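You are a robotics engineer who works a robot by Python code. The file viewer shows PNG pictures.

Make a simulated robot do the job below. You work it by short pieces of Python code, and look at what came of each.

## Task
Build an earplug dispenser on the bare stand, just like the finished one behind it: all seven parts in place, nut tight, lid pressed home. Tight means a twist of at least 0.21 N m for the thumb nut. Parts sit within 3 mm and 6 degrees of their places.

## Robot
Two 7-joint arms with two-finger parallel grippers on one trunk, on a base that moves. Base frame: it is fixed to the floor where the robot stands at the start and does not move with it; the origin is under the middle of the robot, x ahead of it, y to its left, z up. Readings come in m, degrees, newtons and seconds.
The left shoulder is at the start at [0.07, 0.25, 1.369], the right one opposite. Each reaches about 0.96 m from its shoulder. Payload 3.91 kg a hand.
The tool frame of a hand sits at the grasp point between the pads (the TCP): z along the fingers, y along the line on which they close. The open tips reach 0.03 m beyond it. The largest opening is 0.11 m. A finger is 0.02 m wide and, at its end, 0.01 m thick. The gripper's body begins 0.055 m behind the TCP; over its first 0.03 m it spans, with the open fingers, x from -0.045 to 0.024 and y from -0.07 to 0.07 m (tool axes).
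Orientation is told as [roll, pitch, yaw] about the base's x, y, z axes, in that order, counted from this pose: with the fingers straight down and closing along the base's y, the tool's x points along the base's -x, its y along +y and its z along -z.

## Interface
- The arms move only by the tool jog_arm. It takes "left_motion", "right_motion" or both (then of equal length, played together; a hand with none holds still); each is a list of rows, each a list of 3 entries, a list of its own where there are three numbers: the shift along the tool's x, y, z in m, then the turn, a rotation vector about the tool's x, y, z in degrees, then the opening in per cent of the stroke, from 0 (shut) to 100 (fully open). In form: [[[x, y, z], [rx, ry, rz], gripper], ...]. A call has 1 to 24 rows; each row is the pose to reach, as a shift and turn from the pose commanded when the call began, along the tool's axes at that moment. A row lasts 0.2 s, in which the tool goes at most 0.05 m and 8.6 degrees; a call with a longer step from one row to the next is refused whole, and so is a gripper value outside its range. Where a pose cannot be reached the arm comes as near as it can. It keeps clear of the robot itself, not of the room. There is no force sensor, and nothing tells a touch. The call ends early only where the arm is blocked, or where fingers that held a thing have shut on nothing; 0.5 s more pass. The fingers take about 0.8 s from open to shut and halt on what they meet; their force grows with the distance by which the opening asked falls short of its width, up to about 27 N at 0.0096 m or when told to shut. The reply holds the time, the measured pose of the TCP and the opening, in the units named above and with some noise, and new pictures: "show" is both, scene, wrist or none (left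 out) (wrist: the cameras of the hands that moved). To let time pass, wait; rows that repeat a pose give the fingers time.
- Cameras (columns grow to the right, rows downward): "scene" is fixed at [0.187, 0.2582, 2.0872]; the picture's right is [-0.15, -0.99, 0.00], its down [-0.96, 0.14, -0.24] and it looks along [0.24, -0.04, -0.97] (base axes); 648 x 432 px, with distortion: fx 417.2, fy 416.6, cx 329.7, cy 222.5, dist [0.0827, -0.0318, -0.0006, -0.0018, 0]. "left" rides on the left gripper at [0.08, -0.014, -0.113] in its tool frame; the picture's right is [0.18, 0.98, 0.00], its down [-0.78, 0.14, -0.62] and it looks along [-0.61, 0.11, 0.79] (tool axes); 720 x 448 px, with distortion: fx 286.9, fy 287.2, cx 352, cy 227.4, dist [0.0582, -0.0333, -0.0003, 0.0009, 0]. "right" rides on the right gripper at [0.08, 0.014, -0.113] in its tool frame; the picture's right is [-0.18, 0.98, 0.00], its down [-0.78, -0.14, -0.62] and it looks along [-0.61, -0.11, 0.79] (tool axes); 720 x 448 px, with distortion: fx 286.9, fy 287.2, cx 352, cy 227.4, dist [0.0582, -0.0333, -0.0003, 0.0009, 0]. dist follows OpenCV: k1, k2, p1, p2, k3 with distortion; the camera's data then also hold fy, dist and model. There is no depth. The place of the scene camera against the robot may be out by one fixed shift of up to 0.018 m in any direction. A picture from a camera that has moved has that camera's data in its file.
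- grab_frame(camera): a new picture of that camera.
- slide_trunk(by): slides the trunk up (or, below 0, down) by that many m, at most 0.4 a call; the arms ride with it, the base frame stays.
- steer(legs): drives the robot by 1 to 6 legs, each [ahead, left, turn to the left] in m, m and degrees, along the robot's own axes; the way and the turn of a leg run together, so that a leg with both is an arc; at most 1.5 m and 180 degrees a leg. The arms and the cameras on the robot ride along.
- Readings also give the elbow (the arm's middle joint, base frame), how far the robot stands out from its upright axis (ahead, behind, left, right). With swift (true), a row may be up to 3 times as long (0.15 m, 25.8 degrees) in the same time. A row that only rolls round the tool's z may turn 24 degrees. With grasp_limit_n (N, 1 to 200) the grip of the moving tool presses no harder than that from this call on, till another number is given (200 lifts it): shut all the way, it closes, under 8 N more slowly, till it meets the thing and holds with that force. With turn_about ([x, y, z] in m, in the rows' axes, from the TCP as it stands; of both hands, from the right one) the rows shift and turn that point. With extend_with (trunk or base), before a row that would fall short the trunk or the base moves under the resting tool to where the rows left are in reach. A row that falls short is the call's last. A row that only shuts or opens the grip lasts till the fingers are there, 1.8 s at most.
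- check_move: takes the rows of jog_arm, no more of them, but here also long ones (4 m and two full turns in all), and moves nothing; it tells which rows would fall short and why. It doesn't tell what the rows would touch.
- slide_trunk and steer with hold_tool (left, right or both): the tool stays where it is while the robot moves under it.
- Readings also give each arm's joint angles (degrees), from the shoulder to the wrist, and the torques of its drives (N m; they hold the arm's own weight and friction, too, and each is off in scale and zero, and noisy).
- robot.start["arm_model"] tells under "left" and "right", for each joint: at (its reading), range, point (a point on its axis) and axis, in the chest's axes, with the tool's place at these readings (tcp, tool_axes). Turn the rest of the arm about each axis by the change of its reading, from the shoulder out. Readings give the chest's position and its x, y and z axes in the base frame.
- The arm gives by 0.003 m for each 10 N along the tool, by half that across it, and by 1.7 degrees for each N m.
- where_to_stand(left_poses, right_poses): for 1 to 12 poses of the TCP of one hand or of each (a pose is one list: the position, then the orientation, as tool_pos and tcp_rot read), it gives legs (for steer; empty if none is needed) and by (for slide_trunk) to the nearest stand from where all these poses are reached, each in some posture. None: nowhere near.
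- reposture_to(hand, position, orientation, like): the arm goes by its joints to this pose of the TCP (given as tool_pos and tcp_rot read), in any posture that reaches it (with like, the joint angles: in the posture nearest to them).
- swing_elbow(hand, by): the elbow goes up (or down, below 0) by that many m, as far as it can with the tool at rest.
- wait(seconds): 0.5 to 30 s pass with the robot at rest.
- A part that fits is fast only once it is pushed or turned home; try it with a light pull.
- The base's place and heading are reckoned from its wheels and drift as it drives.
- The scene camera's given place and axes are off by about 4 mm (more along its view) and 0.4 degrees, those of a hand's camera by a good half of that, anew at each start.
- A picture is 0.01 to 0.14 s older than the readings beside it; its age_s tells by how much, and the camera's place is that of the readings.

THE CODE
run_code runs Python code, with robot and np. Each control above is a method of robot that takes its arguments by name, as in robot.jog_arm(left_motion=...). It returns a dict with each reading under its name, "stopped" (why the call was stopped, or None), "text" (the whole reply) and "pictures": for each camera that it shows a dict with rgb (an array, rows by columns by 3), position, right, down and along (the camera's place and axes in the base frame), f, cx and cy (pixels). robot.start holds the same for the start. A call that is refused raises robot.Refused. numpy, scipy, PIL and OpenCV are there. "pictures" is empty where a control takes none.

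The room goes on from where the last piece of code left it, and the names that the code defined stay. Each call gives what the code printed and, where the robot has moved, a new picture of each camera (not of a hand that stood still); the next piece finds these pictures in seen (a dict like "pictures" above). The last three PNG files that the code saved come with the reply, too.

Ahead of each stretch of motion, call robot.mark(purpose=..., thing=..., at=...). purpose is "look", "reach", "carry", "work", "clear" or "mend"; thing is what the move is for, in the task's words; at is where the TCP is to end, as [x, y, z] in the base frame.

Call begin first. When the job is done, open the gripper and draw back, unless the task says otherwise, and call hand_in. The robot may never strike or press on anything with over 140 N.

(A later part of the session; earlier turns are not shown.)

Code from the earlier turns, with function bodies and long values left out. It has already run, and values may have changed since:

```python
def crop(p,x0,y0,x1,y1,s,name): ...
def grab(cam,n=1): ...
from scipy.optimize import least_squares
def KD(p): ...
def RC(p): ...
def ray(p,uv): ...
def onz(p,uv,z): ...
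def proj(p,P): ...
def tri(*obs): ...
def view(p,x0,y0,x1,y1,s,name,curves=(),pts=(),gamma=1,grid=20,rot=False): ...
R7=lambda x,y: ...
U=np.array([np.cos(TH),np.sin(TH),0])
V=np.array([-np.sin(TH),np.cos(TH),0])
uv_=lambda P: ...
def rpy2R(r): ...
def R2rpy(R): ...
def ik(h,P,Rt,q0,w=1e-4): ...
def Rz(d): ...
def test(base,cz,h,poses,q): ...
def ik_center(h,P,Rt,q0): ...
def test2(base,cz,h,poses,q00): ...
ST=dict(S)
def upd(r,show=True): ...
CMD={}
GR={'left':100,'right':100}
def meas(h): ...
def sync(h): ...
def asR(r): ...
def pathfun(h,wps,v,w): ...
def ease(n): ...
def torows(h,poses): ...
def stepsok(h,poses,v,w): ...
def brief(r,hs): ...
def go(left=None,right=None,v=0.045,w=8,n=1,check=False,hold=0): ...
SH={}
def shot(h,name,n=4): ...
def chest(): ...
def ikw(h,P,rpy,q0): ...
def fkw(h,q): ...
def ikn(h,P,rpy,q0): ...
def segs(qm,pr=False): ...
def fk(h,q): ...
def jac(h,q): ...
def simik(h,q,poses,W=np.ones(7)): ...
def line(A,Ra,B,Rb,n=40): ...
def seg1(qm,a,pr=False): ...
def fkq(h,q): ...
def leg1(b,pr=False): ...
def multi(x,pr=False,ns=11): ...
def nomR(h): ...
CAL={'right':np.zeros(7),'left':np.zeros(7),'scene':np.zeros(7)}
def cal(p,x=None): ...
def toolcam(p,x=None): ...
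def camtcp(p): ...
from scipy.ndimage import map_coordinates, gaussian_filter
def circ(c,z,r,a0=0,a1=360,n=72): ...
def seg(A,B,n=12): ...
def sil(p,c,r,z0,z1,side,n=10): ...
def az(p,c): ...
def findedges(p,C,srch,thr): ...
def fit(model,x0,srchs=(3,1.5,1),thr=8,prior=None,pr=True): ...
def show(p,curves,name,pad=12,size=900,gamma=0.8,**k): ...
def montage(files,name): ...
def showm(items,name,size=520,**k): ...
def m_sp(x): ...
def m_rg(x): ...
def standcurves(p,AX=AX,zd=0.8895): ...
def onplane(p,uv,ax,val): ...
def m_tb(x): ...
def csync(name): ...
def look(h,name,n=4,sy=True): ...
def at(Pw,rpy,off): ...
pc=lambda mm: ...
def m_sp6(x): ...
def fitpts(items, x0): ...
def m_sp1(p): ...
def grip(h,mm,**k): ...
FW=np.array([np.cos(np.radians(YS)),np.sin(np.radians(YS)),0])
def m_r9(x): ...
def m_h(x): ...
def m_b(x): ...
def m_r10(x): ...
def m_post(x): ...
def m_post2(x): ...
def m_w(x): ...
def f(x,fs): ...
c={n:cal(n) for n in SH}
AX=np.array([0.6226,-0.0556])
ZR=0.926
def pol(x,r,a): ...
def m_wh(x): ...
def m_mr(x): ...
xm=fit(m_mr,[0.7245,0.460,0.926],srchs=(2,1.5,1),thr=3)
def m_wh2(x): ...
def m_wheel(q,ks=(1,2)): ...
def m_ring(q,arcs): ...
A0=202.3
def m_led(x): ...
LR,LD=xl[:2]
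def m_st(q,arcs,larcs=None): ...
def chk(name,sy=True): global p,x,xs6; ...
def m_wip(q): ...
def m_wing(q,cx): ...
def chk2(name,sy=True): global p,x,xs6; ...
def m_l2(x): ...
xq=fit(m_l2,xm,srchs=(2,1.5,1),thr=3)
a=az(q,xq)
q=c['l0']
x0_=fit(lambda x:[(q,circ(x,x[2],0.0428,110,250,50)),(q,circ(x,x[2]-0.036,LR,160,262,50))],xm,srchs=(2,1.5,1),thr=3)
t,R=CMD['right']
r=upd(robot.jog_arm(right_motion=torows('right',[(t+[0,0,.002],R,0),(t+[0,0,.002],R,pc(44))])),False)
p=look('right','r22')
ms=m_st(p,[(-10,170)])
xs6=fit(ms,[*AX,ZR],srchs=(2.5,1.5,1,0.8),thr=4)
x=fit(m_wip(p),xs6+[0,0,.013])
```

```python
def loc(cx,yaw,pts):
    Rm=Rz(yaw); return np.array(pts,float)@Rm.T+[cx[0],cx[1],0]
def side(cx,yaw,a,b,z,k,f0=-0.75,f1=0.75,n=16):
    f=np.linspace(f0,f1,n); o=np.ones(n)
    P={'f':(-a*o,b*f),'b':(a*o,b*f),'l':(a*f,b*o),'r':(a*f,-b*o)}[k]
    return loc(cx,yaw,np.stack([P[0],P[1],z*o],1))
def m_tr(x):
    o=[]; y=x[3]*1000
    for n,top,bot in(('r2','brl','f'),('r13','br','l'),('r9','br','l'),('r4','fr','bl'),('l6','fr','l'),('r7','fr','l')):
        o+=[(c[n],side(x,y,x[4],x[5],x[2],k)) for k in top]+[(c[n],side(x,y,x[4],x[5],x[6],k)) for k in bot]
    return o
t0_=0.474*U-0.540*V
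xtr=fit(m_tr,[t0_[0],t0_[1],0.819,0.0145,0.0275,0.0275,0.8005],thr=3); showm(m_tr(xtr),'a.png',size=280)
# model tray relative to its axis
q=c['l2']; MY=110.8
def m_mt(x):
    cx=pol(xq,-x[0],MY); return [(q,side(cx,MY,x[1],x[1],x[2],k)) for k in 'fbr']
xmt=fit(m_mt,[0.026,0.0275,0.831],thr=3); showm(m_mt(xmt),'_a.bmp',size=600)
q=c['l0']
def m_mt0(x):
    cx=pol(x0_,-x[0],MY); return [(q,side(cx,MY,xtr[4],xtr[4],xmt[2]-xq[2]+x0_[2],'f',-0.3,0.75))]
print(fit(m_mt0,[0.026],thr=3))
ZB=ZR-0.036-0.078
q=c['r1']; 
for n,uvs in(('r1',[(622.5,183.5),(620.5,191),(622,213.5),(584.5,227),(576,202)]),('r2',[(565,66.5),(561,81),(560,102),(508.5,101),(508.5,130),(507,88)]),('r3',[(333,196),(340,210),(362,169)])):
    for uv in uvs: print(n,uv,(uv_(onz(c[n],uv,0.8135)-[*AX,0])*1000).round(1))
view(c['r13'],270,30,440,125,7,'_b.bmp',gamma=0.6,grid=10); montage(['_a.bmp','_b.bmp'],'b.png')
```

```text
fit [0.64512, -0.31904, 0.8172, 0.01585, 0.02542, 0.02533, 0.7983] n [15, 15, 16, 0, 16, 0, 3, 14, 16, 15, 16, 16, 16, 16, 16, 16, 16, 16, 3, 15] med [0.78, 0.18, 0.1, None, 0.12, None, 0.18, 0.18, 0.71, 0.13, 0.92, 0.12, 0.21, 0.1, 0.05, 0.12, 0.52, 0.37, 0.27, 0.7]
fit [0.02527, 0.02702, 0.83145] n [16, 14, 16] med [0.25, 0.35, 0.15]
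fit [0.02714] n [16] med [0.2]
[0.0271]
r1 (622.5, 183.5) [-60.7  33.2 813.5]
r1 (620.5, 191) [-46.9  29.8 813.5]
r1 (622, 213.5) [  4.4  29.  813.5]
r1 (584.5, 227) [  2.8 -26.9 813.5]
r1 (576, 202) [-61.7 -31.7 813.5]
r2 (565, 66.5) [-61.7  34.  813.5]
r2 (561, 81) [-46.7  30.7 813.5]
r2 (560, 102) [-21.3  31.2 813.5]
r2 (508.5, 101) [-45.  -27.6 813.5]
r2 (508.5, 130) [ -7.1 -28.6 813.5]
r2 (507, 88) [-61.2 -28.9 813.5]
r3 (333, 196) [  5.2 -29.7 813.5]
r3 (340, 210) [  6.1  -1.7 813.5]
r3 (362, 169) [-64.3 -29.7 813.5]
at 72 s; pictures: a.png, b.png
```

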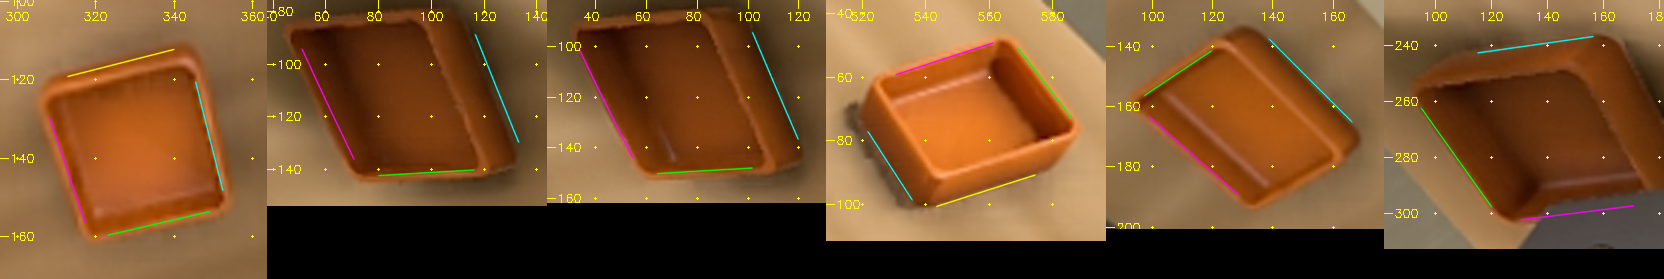

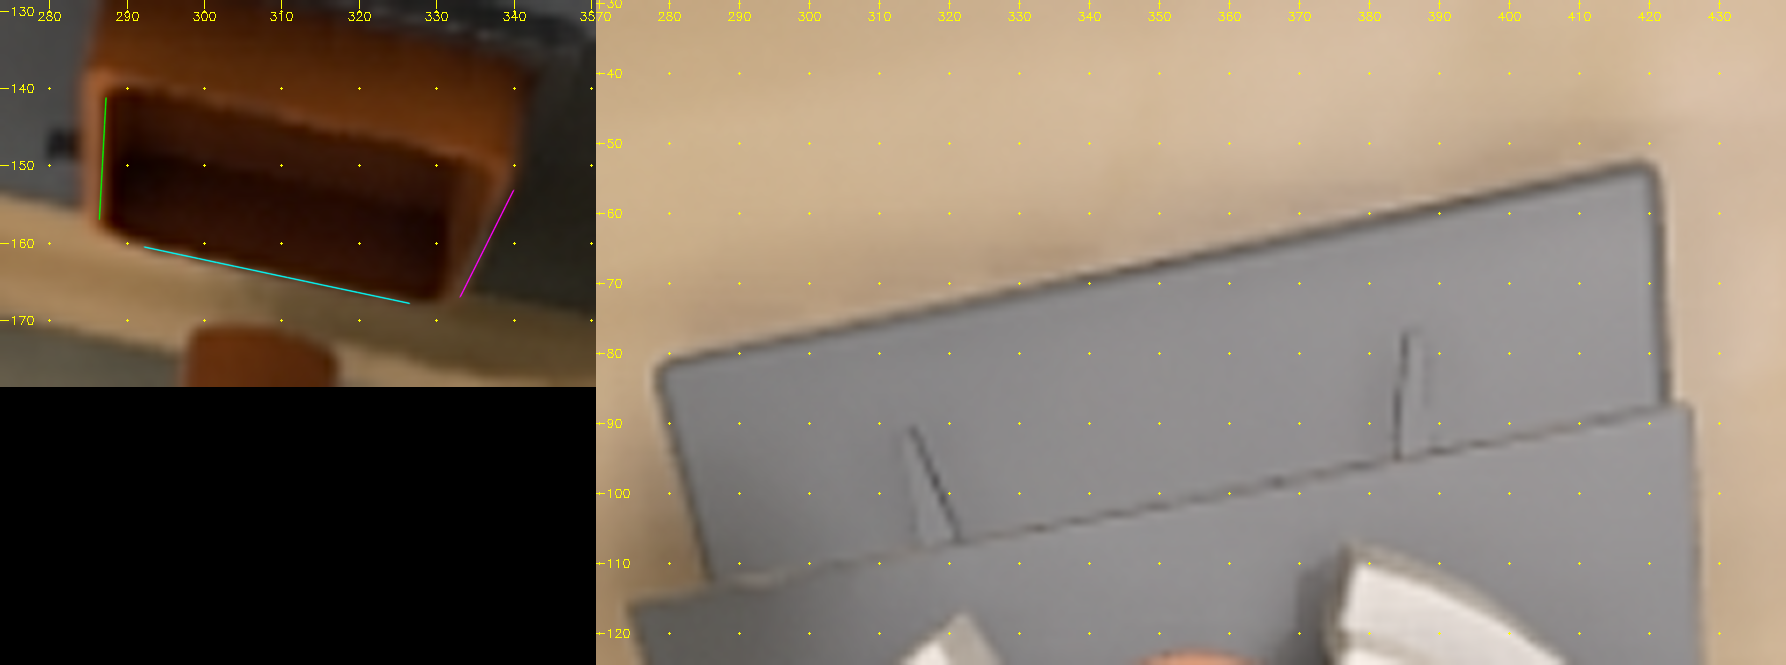

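```python
p=c['l11']
def gon(cx,z,ap,a0,ks,n=7):
    out=[]
    for k in ks:
        a=a0+30*k; nrm=np.array([np.cos(np.radians(a)),np.sin(np.radians(a))]); tg=np.array([-nrm[1],nrm[0]]); hl=ap*np.tan(np.radians(15))*0.75
        out.append(seg([*(cx[:2]+ap*nrm-hl*tg),z],[*(cx[:2]+ap*nrm+hl*tg),z],n))
    return out
n0=onz(p,(348.3,148),0.817); print(n0,[np.degrees(np.arctan2(*(onz(p,uv,0.817)-n0)[1::-1])).round(1) for uv in[(371.3,150),(351,124),(325,145),(345.5,169)]])
def m_nut(x): 
    a=az(p,x); near=[k for k in range(12) if abs((x[4]*1000+30*k-a+180)%360-180)<62]
    return [(p,C) for C in gon(x,x[2],x[3],x[4]*1000,range(12))+gon(x,0.7995,x[3],x[4]*1000,near)]+[(p,circ(x,x[2],x[5],n=24))]
a0=np.degrees(np.arctan2(*(onz(p,(371.3,150),0.817)-n0)[1::-1]))+15
xn=fit(m_nut,[n0[0],n0[1],0.817,0.0145,a0/1000,0.004],srchs=(2,1.5,1),thr=3); showm(m_nut(xn),'a.png',size=700,gamma=0.6)
TR=np.array([0.645,-0.319,0.7995]); TY=15.3; FT_=Rz(TY)@[1,0,0]
RT=[0,-40,TY]; GT=at(TR-0.010*FT_+[0,0,0.0125],RT,[0,0,0.03]); print(GT)
t,R=CMD['right']; PRE=GT+[0,0,0.035]-0.02*FT_
GS=at(np.array([*AX,0.8115+0.0125])-0.036*FW,[0,-40,22.3],[0,0,0.03])
qq=simik('right',ST['right_joint angles'],line(t,R,PRE,RT)+line(PRE,RT,GT,RT,10)+line(GT,RT,GS-0.06*FW+[0,0,.02],[0,-40,22.3])+line(GS-0.06*FW+[0,0,.02],[0,-40,22.3],GS,[0,-40,22.3],10))
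for q_ in qq[9::10]: print(q_.round(0),uv_(fkw('right',q_)[2][3]).round(3))
```

```text
[0.3032 0.5112 0.817 ] [np.float64(129.8), np.float64(-141.7), np.float64(-52.5), np.float64(37.2)]
fit [0.30457, 0.5122, 0.81265, 0.01498, 0.14202, 0.00427] n [7, 5, 7, 7, 5, 7, 7, 7, 7, 7, 7, 7, 7, 7, 7, 7, 24] med [0.09, 0.2, 0.09, 0.01, 0.19, 0.5, 0.11, 0.01, 0.1, 0.09, 0.09, 0.02, 0.09, 0.02, 0.1, 0.01, 0.1]
[ 0.6168 -0.3267  0.835 ]
[ 38.  44. -59. 114.  44. -93. 120.] [ 0.19  -0.527  1.138]
[ 32.  56. -63. 117.  33. -75.  97.] [ 0.118 -0.558  1.173]
[ 27.  67. -67. 114.  23. -49.  78.] [ 0.057 -0.576  1.218]
[ 24.  73. -71. 104.  12. -20.  62.] [ 0.026 -0.582  1.251]
[ 25.  68. -72.  97.  12. -19.  61.] [ 0.046 -0.574  1.22 ]
[ 21.  67. -70. 104.   6. -26.  64.] [ 0.042 -0.568  1.208]
[ 18.  64. -69. 111.   2. -33.  65.] [ 0.043 -0.56   1.189]
[ 17.  60. -70. 116.  -2. -41.  65.] [ 0.05  -0.547  1.164]
[ 15.  54. -71. 120.  -5. -49.  63.] [ 0.061 -0.528  1.133]
[ 21.  48. -72. 112.   1. -48.  60.] [ 0.106 -0.513  1.109]
at 72 s; pictures: a.png
```

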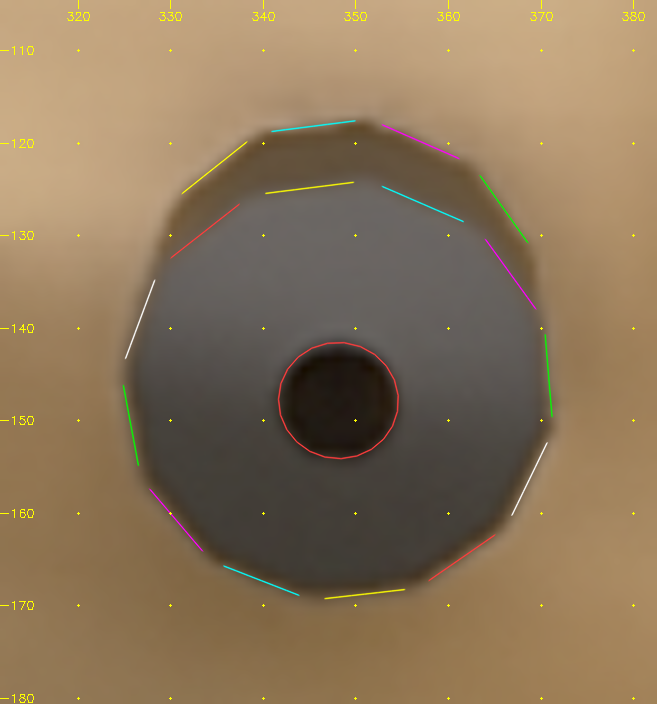

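```python
for n,uvs in(('r0',[(315,10),(370,110),(395,160)]),('r1',[(293,5),(343,88),(372,140)]),('r2',[(292,5),(313,60)])):
    print(n,[uv_(onz(c[n],uv,0)).round(3).tolist() for uv in uvs])
print('corner',uv_(tri((c['r5'],(241,150)),(c['r4'],(120,150)))[0]), uv_(onz(c['r15'],(228,150),0.8)))
qn=np.array(ST['right_joint angles'])
for q3 in(-54,-46,-40):
    qs_,e=ikn('right',t,R,qn+np.array([-0.9,-0.3,1,0,-0.3,-0.9,0])*(q3+54.3))
    qq=simik('right',qs_,line(t,R,PRE,RT)+line(PRE,RT,GT,RT,10)+line(GT,RT,GS-0.06*FW+[0,0,.02],[0,-40,22.3]))
    print(qs_.round(0),fkw('right',qs_)[2][3][2],[ (q_.round(0).tolist(),uv_(fkw('right',q_)[2][3]).round(3).tolist()) for q_ in (qq[39],qq[-1])])
for pit in(-25,-30):
    RT_=[0,pit,TY]; G_=at(TR-0.010*FT_+[0,0,0.0125],RT_,[0,0,0.03])
    qq=simik('right',qn,line(t,R,G_+[0,0,.03],RT_)); print(pit,qq[-1].round(0),uv_(fkw('right',qq[-1])[2][3]))
```

```text
r0 [[-0.111, -0.656, 0.0], [0.262, -0.66, 0.0], [0.509, -0.672, 0.0]]
r1 [[-0.015, -0.663, 0.0], [0.28, -0.661, 0.0], [0.518, -0.668, 0.0]]
r2 [[0.296, -0.655, 0.0], [0.459, -0.656, 0.0]]
corner [ 1.0307 -0.6778  0.8195] [ 0.651  -0.6483  0.8   ]
[  40.   33.  -54.  109.   52. -104.  142.] 1.114066114475201 [([24.0, 73.0, -71.0, 104.0, 12.0, -20.0, 62.0], [0.025, -0.581, 1.251]), ([15.0, 54.0, -71.0, 120.0, -5.0, -49.0, 63.0], [0.061, -0.527, 1.132])]
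[  35.   30.  -47.  109.   47. -108.  138.] 1.0879589605238327 [([17.0, 72.0, -63.0, 104.0, 16.0, -21.0, 56.0], [0.017, -0.576, 1.242]), ([9.0, 53.0, -63.0, 120.0, -3.0, -49.0, 57.0], [0.042, -0.513, 1.118])]
[  32.   28.  -43.  109.   44. -111.  136.] 1.0731248288255189 [([14.0, 72.0, -58.0, 104.0, 18.0, -21.0, 52.0], [0.011, -0.573, 1.236]), ([5.0, 51.0, -58.0, 120.0, -2.0, -49.0, 54.0], [0.031, -0.502, 1.11])]
-25 [ 31.  68. -69. 100.  48. -37.  29.] [ 0.0599 -0.5818  1.2328]
-30 [ 31.  70. -71. 101.  41. -31.  36.] [ 0.0529 -0.5827  1.2384]
at 72 s; pictures: none, as the robot has not moved
```

```python
t,R=CMD['right']; Pm,Rm=line(t,R,PRE,RT,11)[6]; Pm=Pm+[0,0,0.02]
robot.mark(purpose='reach',thing='thumb nut',at=[xn[0],xn[1],0.832])
go(right=[(t+(Pm-t)*[.45,.45,.1],line(t,R,PRE,RT,11)[3][1],pc(60)),(Pm,Rm,pc(74))],left=[([xn[0],xn[1],0.851],[0,0,52],pc(44))])
r=upd(robot.swing_elbow(hand='right',by=-0.11),False); brief(r,['right'])
qq=simik('right',ST['right_joint angles'],line(Pm,Rm,PRE,RT)+line(PRE,RT,GT,RT,10)+line(GT,RT,GS-0.06*FW+[0,0,.02],[0,-40,22.3]))
for q_ in qq[9::10]: print(q_.round(0),uv_(fkw('right',q_)[2][3]).round(3))
p=look('left','l12')
def m_nut2(q): 
    def m(x):
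        a=az(q,x); near=[k for k in range(12) if abs((x[3]*1000+30*k-a+180)%360-180)<50]
        return [(q,C) for C in gon(x,x[2],0.015,x[3]*1000,range(12))+gon(x,x[2]-x[4],0.015,x[3]*1000,near)]+[(q,circ(x,x[2],0.00427,n=24))]
    return m
xn2=fit(m_nut2(p),[xn[0],xn[1],xn[2],0.142,0.0132],srchs=(4,2,1),thr=3); showm(m_nut2(p)(xn2),'a.png',size=700,gamma=0.6)
```

```text
t 75.6 stopped: None
  left [0.3039 0.5096 0.8493] [-0.2, -0.3, 52.0] gap 0.0434 meas-cmd mm [-0.7 -2.6 -1.7] 
    q [10.1, 84.0, -80.8, 126.5, 26.5, -45.9, 121.9] tq [3.18, 16.07, 0.19, 5.67, 0.16, 0.09, -0.4] elbow uv [0.468 0.61  1.309]
  right [ 0.6097 -0.2193  0.9432] [10.3, -24.3, -28.6] gap 0.0728 meas-cmd mm [2.4 3.5 0.3] 
    q [34.3, 62.8, -67.8, 119.1, 30.1, -65.3, 89.9] tq [12.79, 11.52, 8.02, 5.38, -0.36, 0.0, 0.06] elbow uv [ 0.095 -0.579  1.208]
  chest [0.121, 0.0991, 1.3691] {"left joints allow a turn about the tool's z of": [300.0, -50.0], "right joints allow a turn about the tool's z of": [160.0, -300.0]}
t 77.1 stopped: None
  right [ 0.6105 -0.2178  0.9436] [10.3, -24.3, -28.6] gap 0.0728 meas-cmd mm [3.2 5.  0.7] 
    q [6.1, 48.4, -29.5, 119.1, 25.7, -76.2, 68.4] tq [10.4, 12.04, 7.06, 6.65, -0.33, 0.18, -0.04] elbow uv [ 0.045 -0.499  1.101]
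  chest [0.1205, 0.0995, 1.369] {}
[  2.  53. -29. 117.  26. -65.  60.] [ 0.02  -0.51   1.123]
[ -1.  58. -30. 114.  26. -52.  52.] [-0.002 -0.524  1.149]
[ -3.  63. -32. 109.  27. -38.  43.] [-0.013 -0.536  1.176]
[ -2.  67. -37. 104.  30. -25.  34.] [-0.015 -0.549  1.2  ]
[  3.  61. -41.  97.  31. -24.  29.] [ 0.006 -0.538  1.168]
[ -3.  58. -37. 104.  23. -30.  33.] [-0.007 -0.521  1.149]
[ -6.  54. -35. 111.  16. -36.  35.] [-0.015 -0.499  1.124]
[ -8.  49. -36. 116.  10. -43.  35.] [-0.018 -0.471  1.097]
[-10.  43. -39. 120.   3. -49.  35.] [-0.017 -0.438  1.068]
l12 actual-cmd mm [-1.24 -0.75 -1.17] deg [ 0.07 -0.51  0.15] at [0.3033 0.5114 0.8498] [-0.36 -0.37 52.15]
fit [0.30535, 0.5127, 0.8139, 0.14201, 0.01301] n [7, 7, 7, 7, 7, 7, 7, 7, 7, 7, 7, 7, 7, 7, 7, 24] med [0.1, 0.22, 0.28, 0.17, 0.11, 0.19, 0.1, 0.01, 0.0, 0.1, 0.1, 0.19, 0.0, 0.1, 0.01, 0.15]
at 77 s; pictures: scene, right, left, a.png
```

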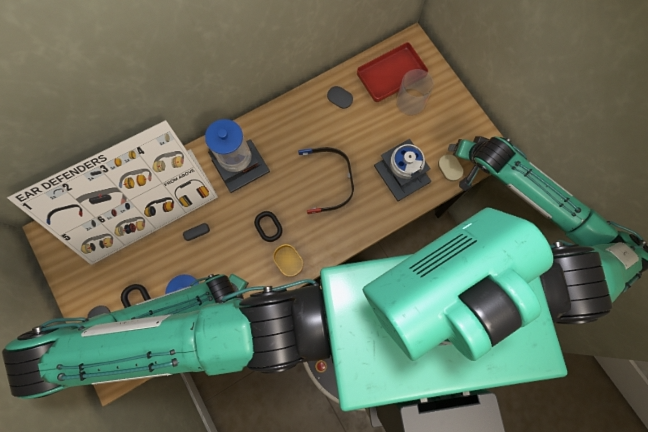

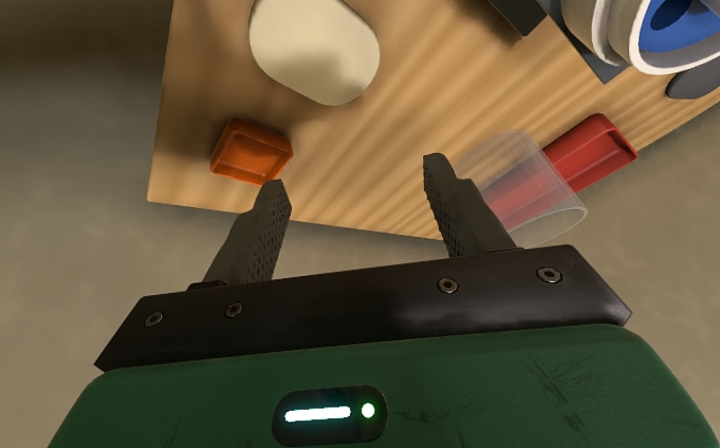

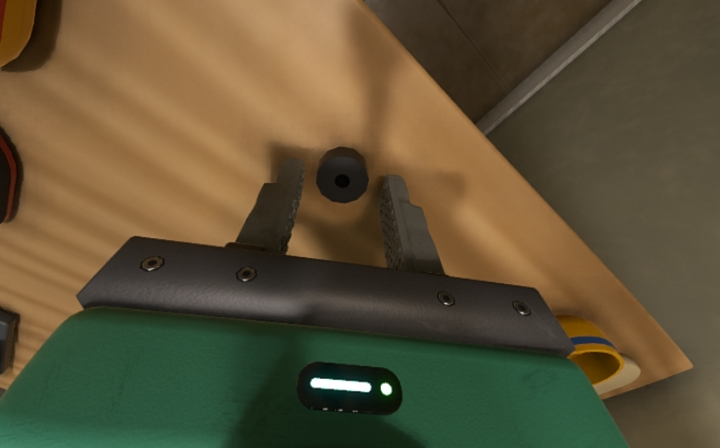

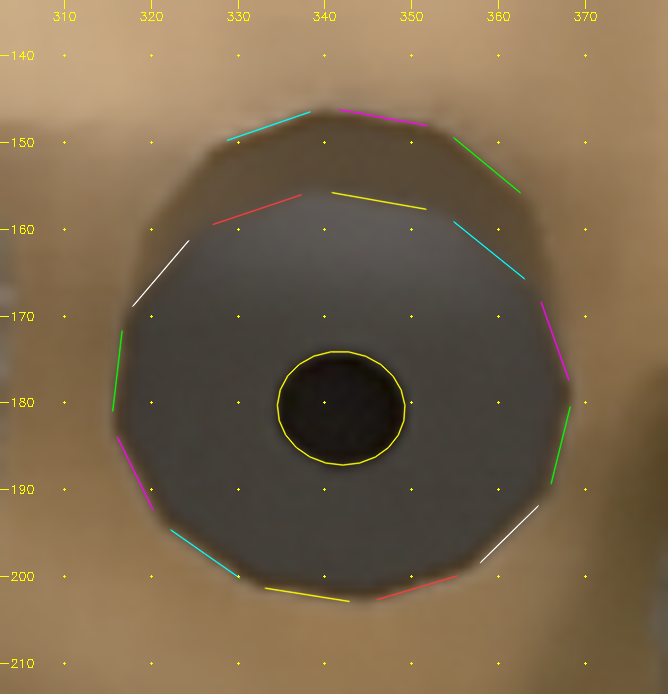

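```python
t,R=CMD['left']; tg=t+(np.array([xn2[0],xn2[1],0])-t)*[.65,.65,0]; tg[2]=xn2[2]+0.0198
CMD['right']=(np.array([0.610,-0.2185,0.9434]),CMD['right'][1])
go(left=[(tg,[-0.1,-0.1,52])],right=[(PRE,RT)])
grip('left',0,grasp_limit_n=15)
p=look('left','l13'); look('right','r23'); t,R=CMD['left']
def m_nut3(q):
    def m(x):
        a=az(q,x); rel=lambda k:abs((x[3]*1000+30*k-a+180)%360-180)
        return [(q,C) for C in gon(x,x[2],0.015,x[3]*1000,[k for k in range(12) if rel(k)<55 or rel(k)>125])+gon(x,x[2]-0.013,0.015,x[3]*1000,[k for k in range(12) if rel(k)<55])]+[(q,circ(x,x[2],0.00427,n=24))]
    return m
x=fit(m_nut3(p),xn2[:4],srchs=(3,2,1),thr=2); nin=R.T@(x[:3]-t); print('in tool',nin,x[3]*1000-R2rpy(R)[2]); showm(m_nut3(p)(x),'a.png',size=700,gamma=0.6,pad=25)
```

```text
t 79.4 stopped: None
  left [0.3046 0.5116 0.8336] [0.1, 0.0, 52.1] gap 0.0434 meas-cmd mm [-0.  -0.7 -0.1] 
    q [9.9, 82.1, -80.9, 123.9, 27.1, -45.5, 121.0] tq [3.99, 16.2, 0.09, 6.04, 0.16, 0.3, -0.39] elbow uv [0.471 0.608 1.296]
  right [ 0.5984 -0.3323  0.8702] [0.6, -40.2, 14.8] gap 0.0728 meas-cmd mm [ 0.9 -0.3  0.2] 
    q [-2.9, 67.1, -36.4, 104.3, 29.7, -24.5, 34.4] tq [8.05, 17.29, 8.69, 5.69, -0.11, 0.4, -0.04] elbow uv [-0.015 -0.551  1.201]
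  chest [0.1205, 0.0987, 1.3689] {"left joints allow a turn about the tool's z of": [300.0, -50.0], "right joints allow a turn about the tool's z of": [230.0, -290.0]}
t 81.0 stopped: None
  left [0.3044 0.5119 0.8328] [0.0, 0.0, 52.1] gap 0.0279 meas-cmd mm [-0.2 -0.4 -0.9] 
    q [9.9, 82.3, -80.8, 123.9, 27.2, -45.3, 120.8] tq [3.56, 15.87, 1.09, 5.78, -0.06, 0.1, -0.36] elbow uv [0.473 0.61  1.296]
  chest [0.1204, 0.0991, 1.3691] {"left joints allow a turn about the tool's z of": [300.0, -50.0]}
l13 actual-cmd mm [-0.61 -0.08  1.61] deg [0.09 0.17 0.1 ] at [0.304  0.5122 0.8353] [ 0.09 -0.07 52.1 ]
r23 actual-cmd mm [ 0.16 -1.06 -0.43] deg [ 0.5   0.04 -0.2 ] at [ 0.5976 -0.3331  0.8695] [  0.65 -40.09  14.69]
fit [0.30414, 0.5124, 0.8164, 0.14232] n [7, 7, 7, 5, 7, 7, 7, 4, 7, 7, 7, 7, 24] med [0.4, 0.1, 0.11, 0.48, 0.18, 0.18, 0.08, 0.56, 0.1, 0.2, 0.11, 0.19, 0.2]
in tool [-0.0002  0.      0.0189] 90.22541884363571
at 81 s; pictures: scene, right, left, a.png
```

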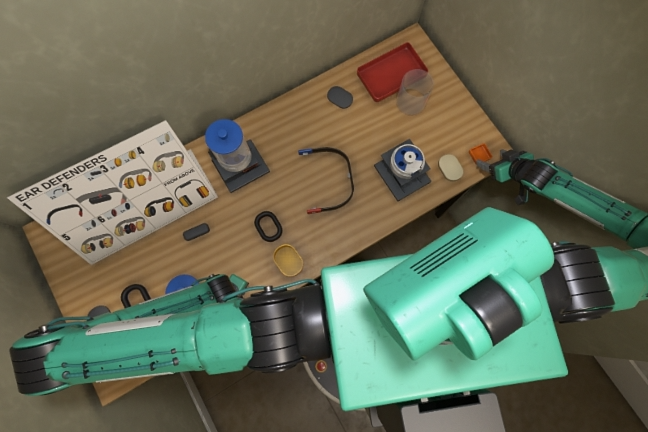

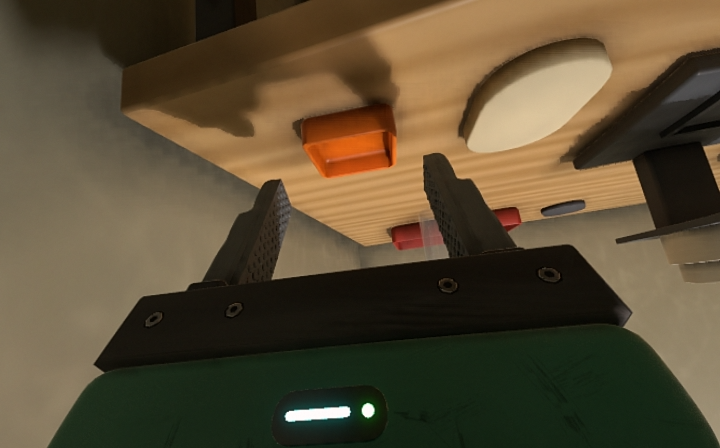

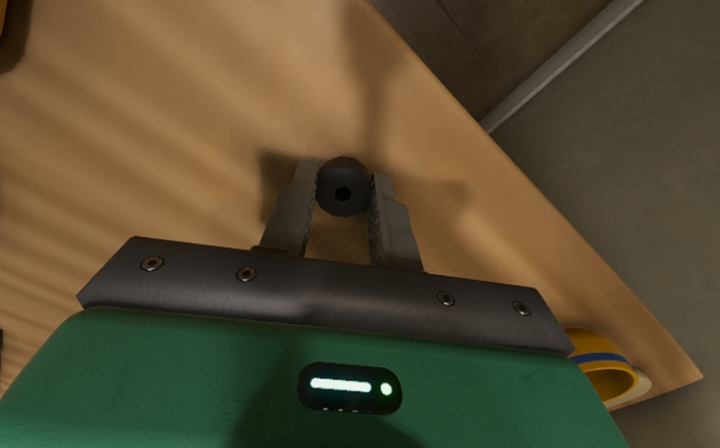

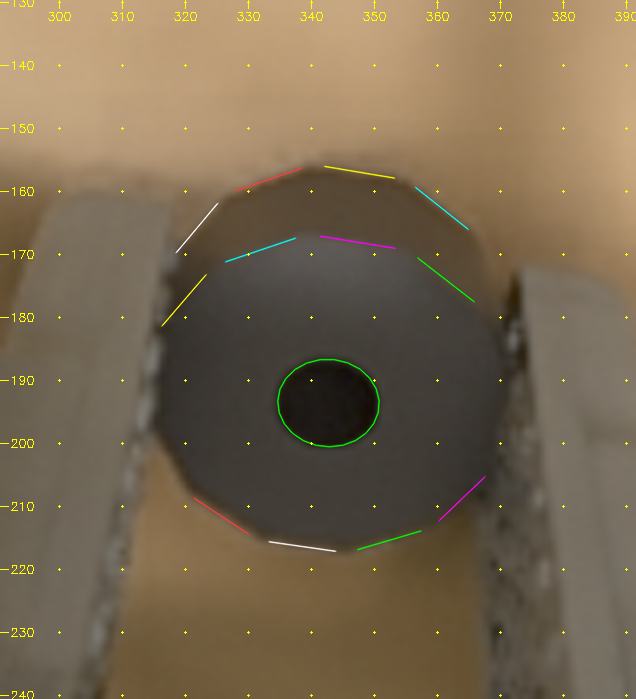

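```python
def enh(p,x0,y0,x1,y1,lo=1,hi=99):
    q=dict(p); a=p['rgb'].astype(float); r=a[y0:y1,x0:x1]; l,h=np.percentile(r,lo),np.percentile(r,hi); q['rgb']=np.clip((a-l)/(h-l)*255,0,255).astype(np.uint8); return q
q=enh(c['l0'],505,185,570,240,0.2,85)
view(q,500,180,575,240,9,'_a.bmp',grid=10)
view(q,500,180,575,240,9,'_b.bmp',grid=0,curves=[circ(x0_,x0_[2]+0.0135,0.017),circ(x0_,x0_[2]+0.0135+0.013,0.0153),circ(x0_,x0_[2]-0.0055,0.017),circ(x0_,x0_[2]+0.0135,0.0153)])
montage(['_a.bmp','_b.bmp'],'a.png')
view(enh(c['l12'],300,135,385,215),295,125,390,220,7,'_a.bmp',gamma=0.7,grid=10); view(enh(c['l11'],310,105,385,180),300,95,395,190,7,'_b.bmp',gamma=0.7,grid=10); montage(['_a.bmp','_b.bmp'],'b.png')
print(tri((c['l11'],proj(c['l11'],xn[:3])[0]),(c['l12'],proj(c['l12'],xn2[:3])[0])))
for n in('l3','l4','l5','r17','r22','r3'): print(n,proj(c[n],[0.3045,0.512,0.81]))
view(c['l3'],395,0,470,30,10,'c.png',gamma=0.6,grid=10)
```

```text
(array([0.3037, 0.5109, 0.8176]), [0.0006, 0.0006])
l3 [[438.0017 -30.1806]]
l4 [[469.0706 -69.7562]]
l5 [[478.5004 -76.3118]]
r17 [[-414780.0187 -637372.5326]]
r22 [[-1622043.8539 -2476811.332 ]]
r3 [[444.1284 350.4508]]
at 81 s; pictures: a.png, b.png, c.png
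```

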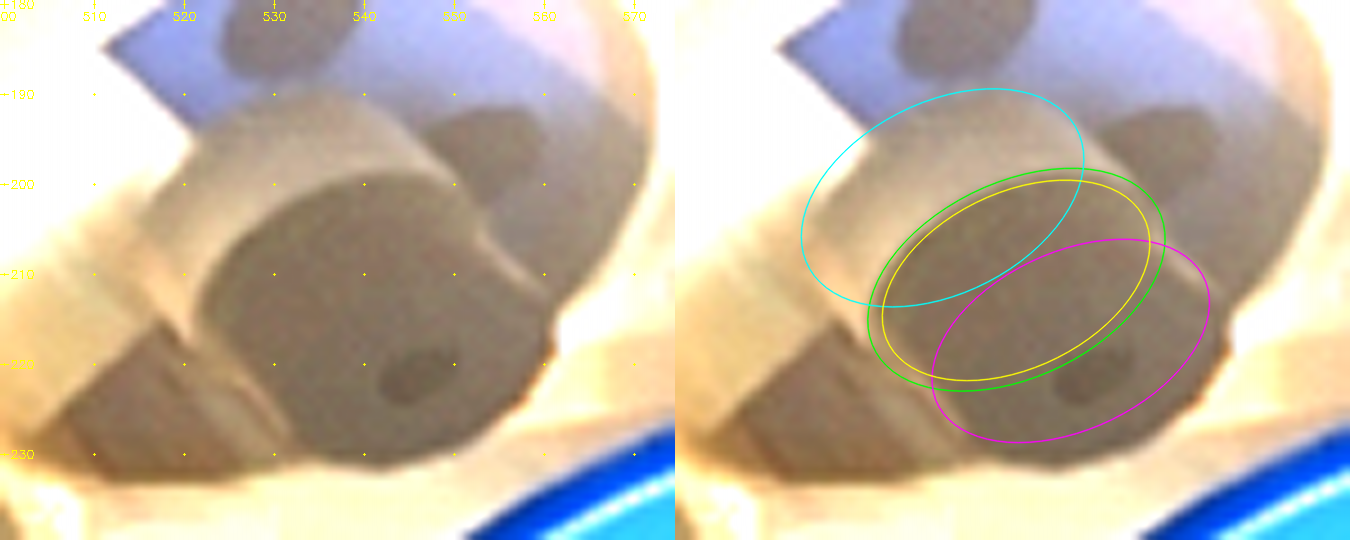

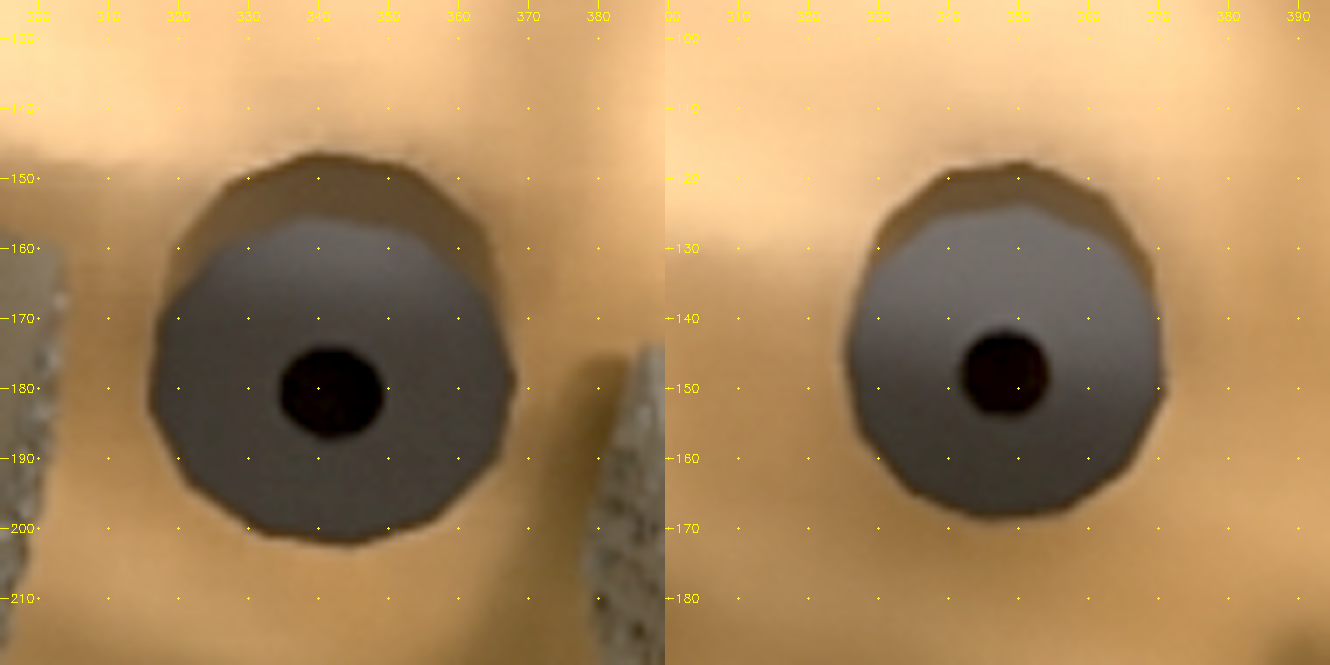

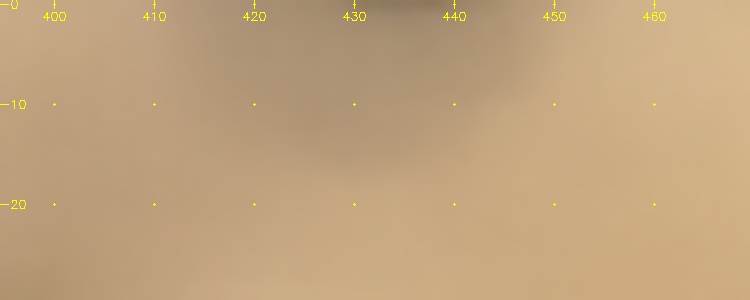

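```python
from scipy.ndimage import binary_erosion
def woodmask(p):
    a=p['rgb'].astype(float); r,g,b=a[...,0],a[...,1],a[...,2]
    m=(r>75)&(g/np.maximum(r,1)>0.58)&(g/np.maximum(r,1)<0.80)&(b/np.maximum(r,1)>0.25)&(b/np.maximum(r,1)<0.58); return binary_erosion(m,iterations=12)
def hp(p):
    a=np.log(p['rgb'].astype(float)+5); g=a.sum(2); return gaussian_filter(g,1.2)-gaussian_filter(g,5)
def align(n1,n2,cx,half=0.2,z=0.8):
    g=np.mgrid[-half:half:0.002,-half:half:0.002].reshape(2,-1).T; P=np.c_[g+cx[:2],np.full(len(g),z)]
    ok=np.ones(len(P),bool)
    for n in(n1,n2):
        uv=proj(c[n],P); dz=(P-c[n]['position'])@c[n]['along']/np.linalg.norm(P-c[n]['position'],axis=1)
        ok&=(dz>0.58)&(map_coordinates(woodmask(c[n]).astype(float),uv.T[::-1],order=0,cval=0)>0.5)
    P=P[ok]; A=map_coordinates(hp(c[n1]),proj(c[n1],P).T[::-1],order=1); H=hp(c[n2]); h=SH[n2]['hand']
    def f(x): return np.r_[(map_coordinates(H,proj(cal(n2,CAL[h]+np.r_[x,0]),P).T[::-1],order=1)-A)/0.03,x/np.array([.001]*3+[.003]*3)]
    s=least_squares(f,np.zeros(6),x_scale=.001,loss='soft_l1',diff_step=None); print(len(P),s.x,np.std(A),np.std(s.fun[:-6])*.03,np.sqrt(np.diag(np.linalg.inv(s.jac.T@s.jac))))
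    return cal(n2,CAL[h]+np.r_[s.x,0])
q12=align('l11','l12',xn); q13=align('l11','l13',xn)
uv11,uv12,uv13=proj(c['l11'],xn[:3])[0],proj(c['l12'],xn2[:3])[0],proj(c['l13'],x[:3])[0]
print(tri((c['l11'],uv11),(q12,uv12)),tri((c['l11'],uv11),(q13,uv13)))
q=c['l0']; hh=[(zz,np.linalg.norm(onz(q,(545.8,221.4),x0_[2]+zz)[:2]-x0_[:2])) for zz in np.arange(.02,.04,.0005)]; print('model nut top over ring',min(hh,key=lambda a:a[1]))
```

```text
6487 [ 0.0005 -0.0015 -0.0003  0.0069 -0.0013 -0.0032] 0.044978644029321294 0.03473789450671701 [0.0002 0.0004 0.0001 0.002  0.0007 0.0004]
6288 [ 0.0006 -0.0002  0.0009  0.0012  0.0001 -0.0018] 0.04443919682725492 0.03168127208134635 [0.0002 0.0003 0.0001 0.0016 0.0007 0.0004]
(array([0.3031, 0.5107, 0.8181]), [0.0001, 0.0001]) (array([0.3015, 0.5094, 0.8229]), [0.0, 0.0])
model nut top over ring (np.float64(0.032500000000000015), np.float64(0.0005993548135472443))
at 81 s; pictures: none, as the robot has not moved
```

```python
NA,NHD,NH,NHO=0.0145,0.0126,0.0186,0.00413
def m_nut3(q):
    def m(x):
        a=az(q,x); rel=lambda k:abs((x[3]*1000+30*k-a+180)%360-180)
        return [(q,C) for C in gon(x,x[2],NA,x[3]*1000,[k for k in range(12) if rel(k)<55 or rel(k)>125])+gon(x,x[2]-NHD,NA,x[3]*1000,[k for k in range(12) if rel(k)<55])]+[(q,circ(x,x[2],NHO,n=24))]
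    return m
t,R=CMD['left']; p=c['l13']
x=fit(m_nut3(p),np.r_[t+R@[.0025,-.0003,.0146],0.1423],srchs=(2,1),thr=2); nin=R.T@(x[:3]-t); print(nin)
RN=[0,0,80]; T=at([*AX,0.9465+0.008+NH],RN,nin); print(T)
robot.mark(purpose='carry',thing='thumb nut',at=[T[0],T[1],0.977])
go(left=[(t+[0.012,-0.012,0.055],[0,0,54]),([0.49,0.26,0.985],[0,0,66]),(T+[-0.012,0.04,0.01],[0,0,79]),(T,RN)])
def chk3(name,sy=True,img='a.png'):
    global p,x,xs6
    p=look('left',name,sy=sy); t,R=camtcp(name); yw=R2rpy(R)[2]
    x=fit(m_nut3(p),np.r_[t+R@nin,(yw+90)/1000],pr=False,thr=2); a=az(p,AX)
    arcs=[]; aa=np.arange(a-85,a+85); okk=np.abs((aa-A0+180)%360-180)>27
    for run in np.split(aa,np.where(np.diff(okk.astype(int)))[0]+1):
        if len(run)>10 and abs((run.mean()-A0+180)%360-180)>27: arcs.append((run[0],run[-1]))
    ms=m_st(p,arcs); xs6=fit(ms,[*AX,ZR],srchs=(2.5,1.5,1,0.8),thr=4); showm(ms(xs6)+m_nut3(p)(x),img,size=1000,pad=25)
    print('in tool',R.T@(x[:3]-t),'flat',x[3]*1000-yw-90,'nut - axis mm',(x[:2]-xs6[:2])*1000,'held-model',((t+R@nin)-xs6)*1000,'top over ring',x[2]-xs6[2])
chk3('l14')
```

```text
fit [0.30279, 0.51015, 0.82072, 0.14237] n [7, 7, 7, 5, 7, 7, 7, 4, 7, 7, 7, 7, 24] med [0.4, 0.1, 0.2, 0.4, 0.18, 0.18, 0.08, 0.56, 0.1, 0.2, 0.1, 0.2, 0.19]
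[ 0.0024 -0.0003  0.0146]
[ 0.6227 -0.0532  0.9877]
t 85.8 stopped: None
  left [ 0.6224 -0.0566  0.9866] [-0.1, -0.1, 79.7] gap 0.0279 meas-cmd mm [-0.3 -3.4 -1.1] 
    q [50.8, -5.2, -70.8, 79.3, 46.3, -100.7, 153.1] tq [25.18, -8.57, 5.35, 7.64, 0.21, 0.14, -0.35] elbow uv [0.569 0.08  1.123]
  chest [0.1223, 0.0955, 1.3683] {"left joints allow a turn about the tool's z of": [330.0, -30.0]}
l14 actual-cmd mm [-1.43 -1.09  0.56] deg [ 0.11 -0.14 -0.04] at [ 0.6213 -0.0543  0.9883] [-0.12 -0.13 79.96]
fit [0.62189, -0.05572, 0.92166] n [38, 40, 44] med [0.36, 0.3, 0.37]
in tool [ 0.0022 -0.0003  0.0151] flat 0.8099013215914113 nut - axis mm [-0.6382 -0.714 ] held-model [-0.6891 -0.9417 51.9897] top over ring 0.05153142687460377
at 86 s; pictures: scene, left, a.png
```

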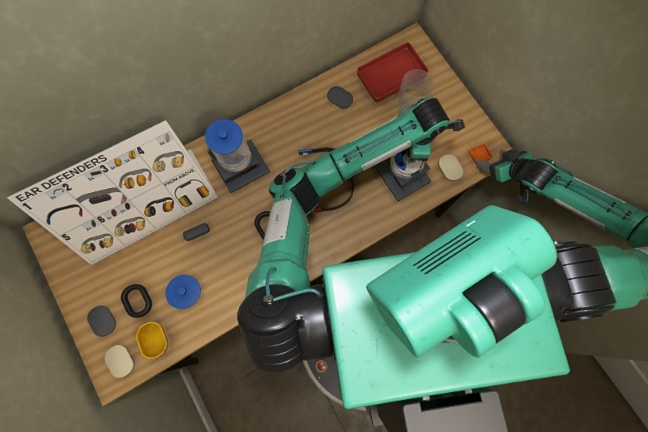

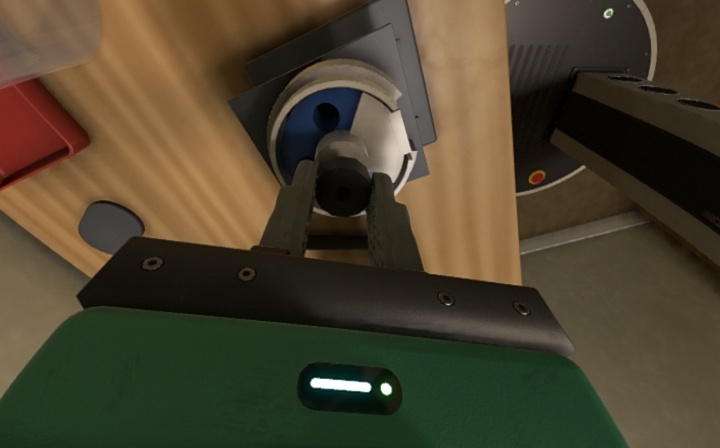

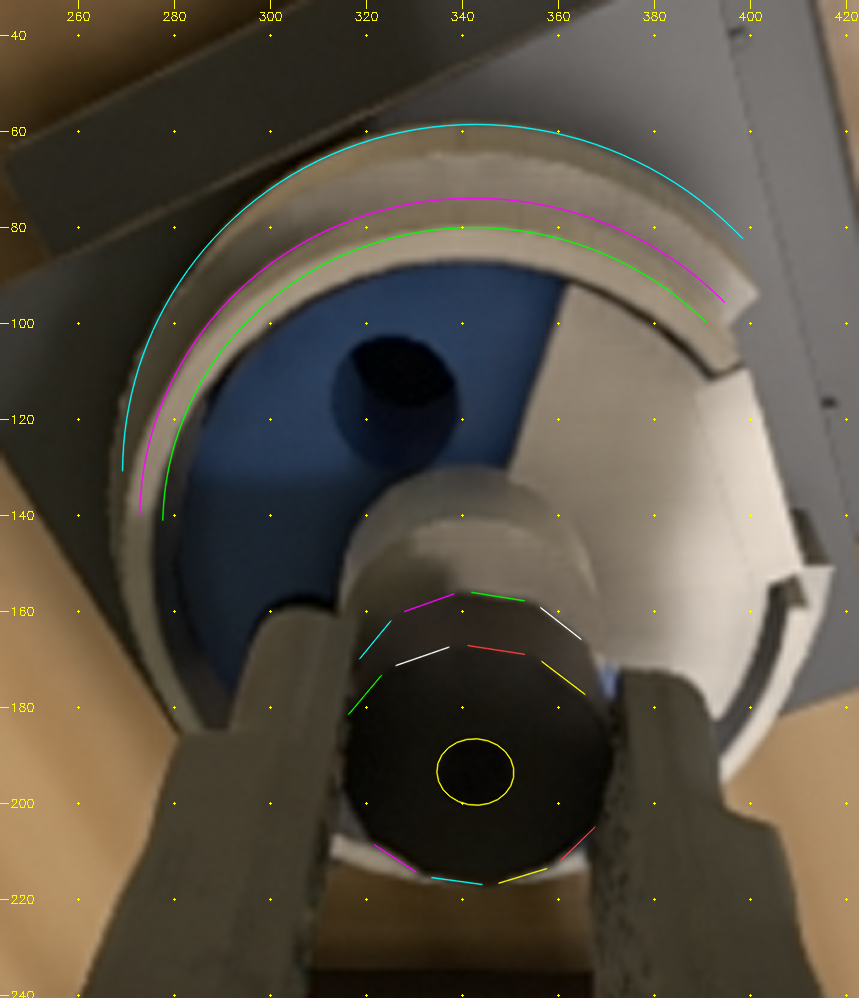

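```python
def coarse(model,x0,rng=0.006,st=0.001):
    best=None; Gm={}
    for dx in np.arange(-rng,rng+1e-9,st):
        for dy in np.arange(-rng,rng+1e-9,st):
            xx=np.array(x0,float); xx[:2]+=[dx,dy]; sc=0
            for q,C in model(xx):
                k=id(q['rgb'])
                if k not in Gm:
                    im=gaussian_filter(q['rgb'].astype(float),(0.9,0.9,0)); gy,gx=np.gradient(im,axis=(0,1)); Gm[k]=np.sqrt((gx**2+gy**2).sum(2))
                sc+=map_coordinates(Gm[k],proj(q,C).T[::-1],order=1).sum()
            if best is None or sc>best[0]: best=(sc,xx)
    return best[1]
def standfit(p,span=85,extra=None):
    a=az(p,AX); arcs=[]; aa=np.arange(a-span,a+span); okk=np.abs((aa-A0+180)%360-180)>27
    for run in np.split(aa,np.where(np.diff(okk.astype(int)))[0]+1):
        if len(run)>10 and abs((run.mean()-A0+180)%360-180)>27: arcs.append((run[0],run[-1]))
    ms=m_st(p,arcs); xx=fit(ms,coarse(ms,[*AX,ZR]),srchs=(1.5,1,0.8),thr=4); return xx,ms(xx)
def ana3(name,img='a.png'):
    global p,x,xs6
    p=c[name]; t,R=camtcp(name); yw=R2rpy(R)[2]
    x=fit(m_nut3(p),np.r_[t+R@nin,(yw+90)/1000],pr=False,thr=2,srchs=(2,1,1))
    xs6,cv=standfit(p); showm(cv+m_nut3(p)(x),img,size=900,pad=25,gamma=0.6)
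    print('in tool',R.T@(x[:3]-t),'flat',x[3]*1000-yw-90,'nut - axis mm',(x[:2]-xs6[:2])*1000,'held-model',((t+R@nin)-xs6)*1000,'top over ring',x[2]-xs6[2])
def chk3(name,sy=True,img='a.png'): look('left',name,sy=sy); ana3(name,img)
ana3('l14')
```

```text
fit [0.62287, -0.05372, 0.92758] n [60, 56, 56] med [0.2, 0.22, 0.22]
in tool [ 0.0022 -0.0003  0.015 ] flat 0.8814687885721639 nut - axis mm [-1.6156 -2.7191] held-model [-1.6676 -2.943  46.0729] top over ring 0.04562578718160459
at 86 s; pictures: a.png
```

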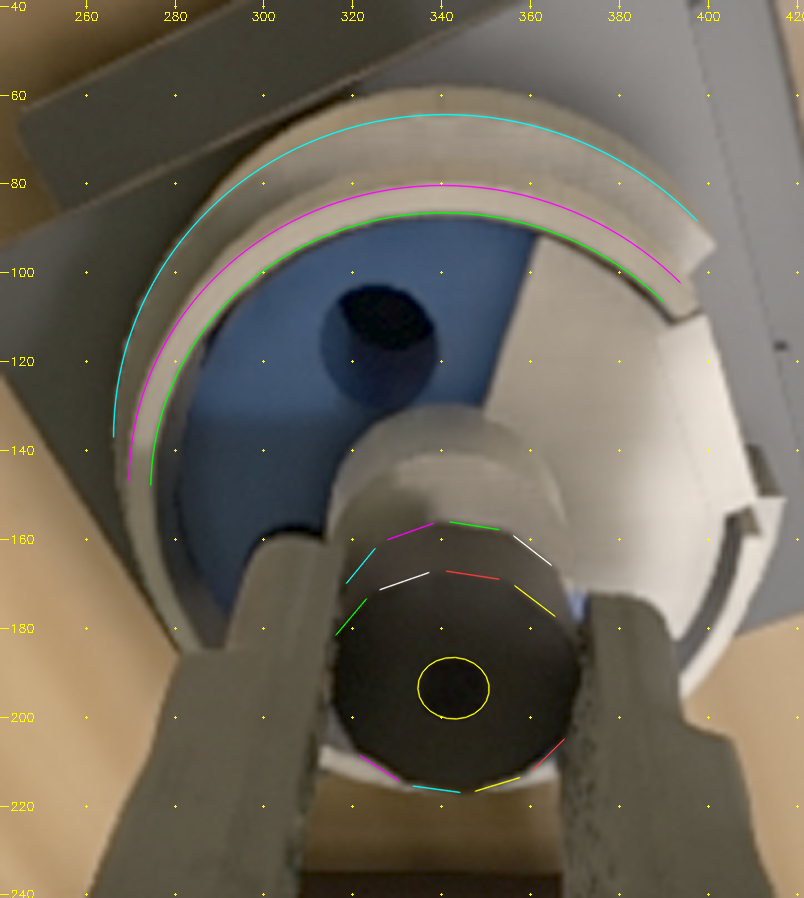

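```python
_sf=standfit
standfit=lambda p,span=113:_sf(p,span)
ana3('l14')
def corr(e):
    n=np.linalg.norm(e); return -np.r_[e,0]*max(n-0.0009,0.45*n)/max(n,1e-9)
t,R=CMD['left']; e=(t+R@nin-xs6); dd=corr(e[:2])
go(left=[(t+dd+[0,0,0.0425-e[2]],[0,0,80])],v=0.002)
chk3('l15')
```

```text
fit [0.62305, -0.05354, 0.92643] n [11, 74, 11, 67, 11, 69] med [0.1, 0.2, 0.1, 0.3, 0.4, 0.2]
in tool [ 0.0022 -0.0003  0.015 ] flat 0.8814687885721639 nut - axis mm [-1.7921 -2.9053] held-model [-1.8441 -3.1292 47.2243] top over ring 0.046777243550370384
t 86.8 stopped: None
  left [ 0.6225 -0.0531  0.982 ] [-0.1, -0.1, 79.7] gap 0.0279 meas-cmd mm [-0.2 -1.2 -1.5] 
    q [50.5, -4.9, -70.9, 79.1, 46.1, -100.2, 152.7] tq [23.9, -8.31, 4.46, 7.65, 0.2, 0.23, -0.32] elbow uv [0.572 0.079 1.12 ]
  chest [0.1223, 0.0956, 1.3683] {"left joints allow a turn about the tool's z of": [330.0, -30.0]}
l15 actual-cmd mm [-0.12 -0.38 -1.42] deg [ 0.14 -0.05 -0.13] at [ 0.6226 -0.0523  0.9821] [-0.03 -0.15 79.87]
fit [0.62326, -0.05389, 0.92525] n [10, 74, 10, 69, 10, 67] med [0.1, 0.19, 0.1, 0.3, 0.3, 0.21]
in tool [ 0.0023 -0.0004  0.0148] flat 0.7916021814462084 nut - axis mm [-0.7252 -0.704 ] held-model [-0.816  -0.7969 42.2528] top over ring 0.04204294578083867
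at 87 s; pictures: scene, left, a.png
```

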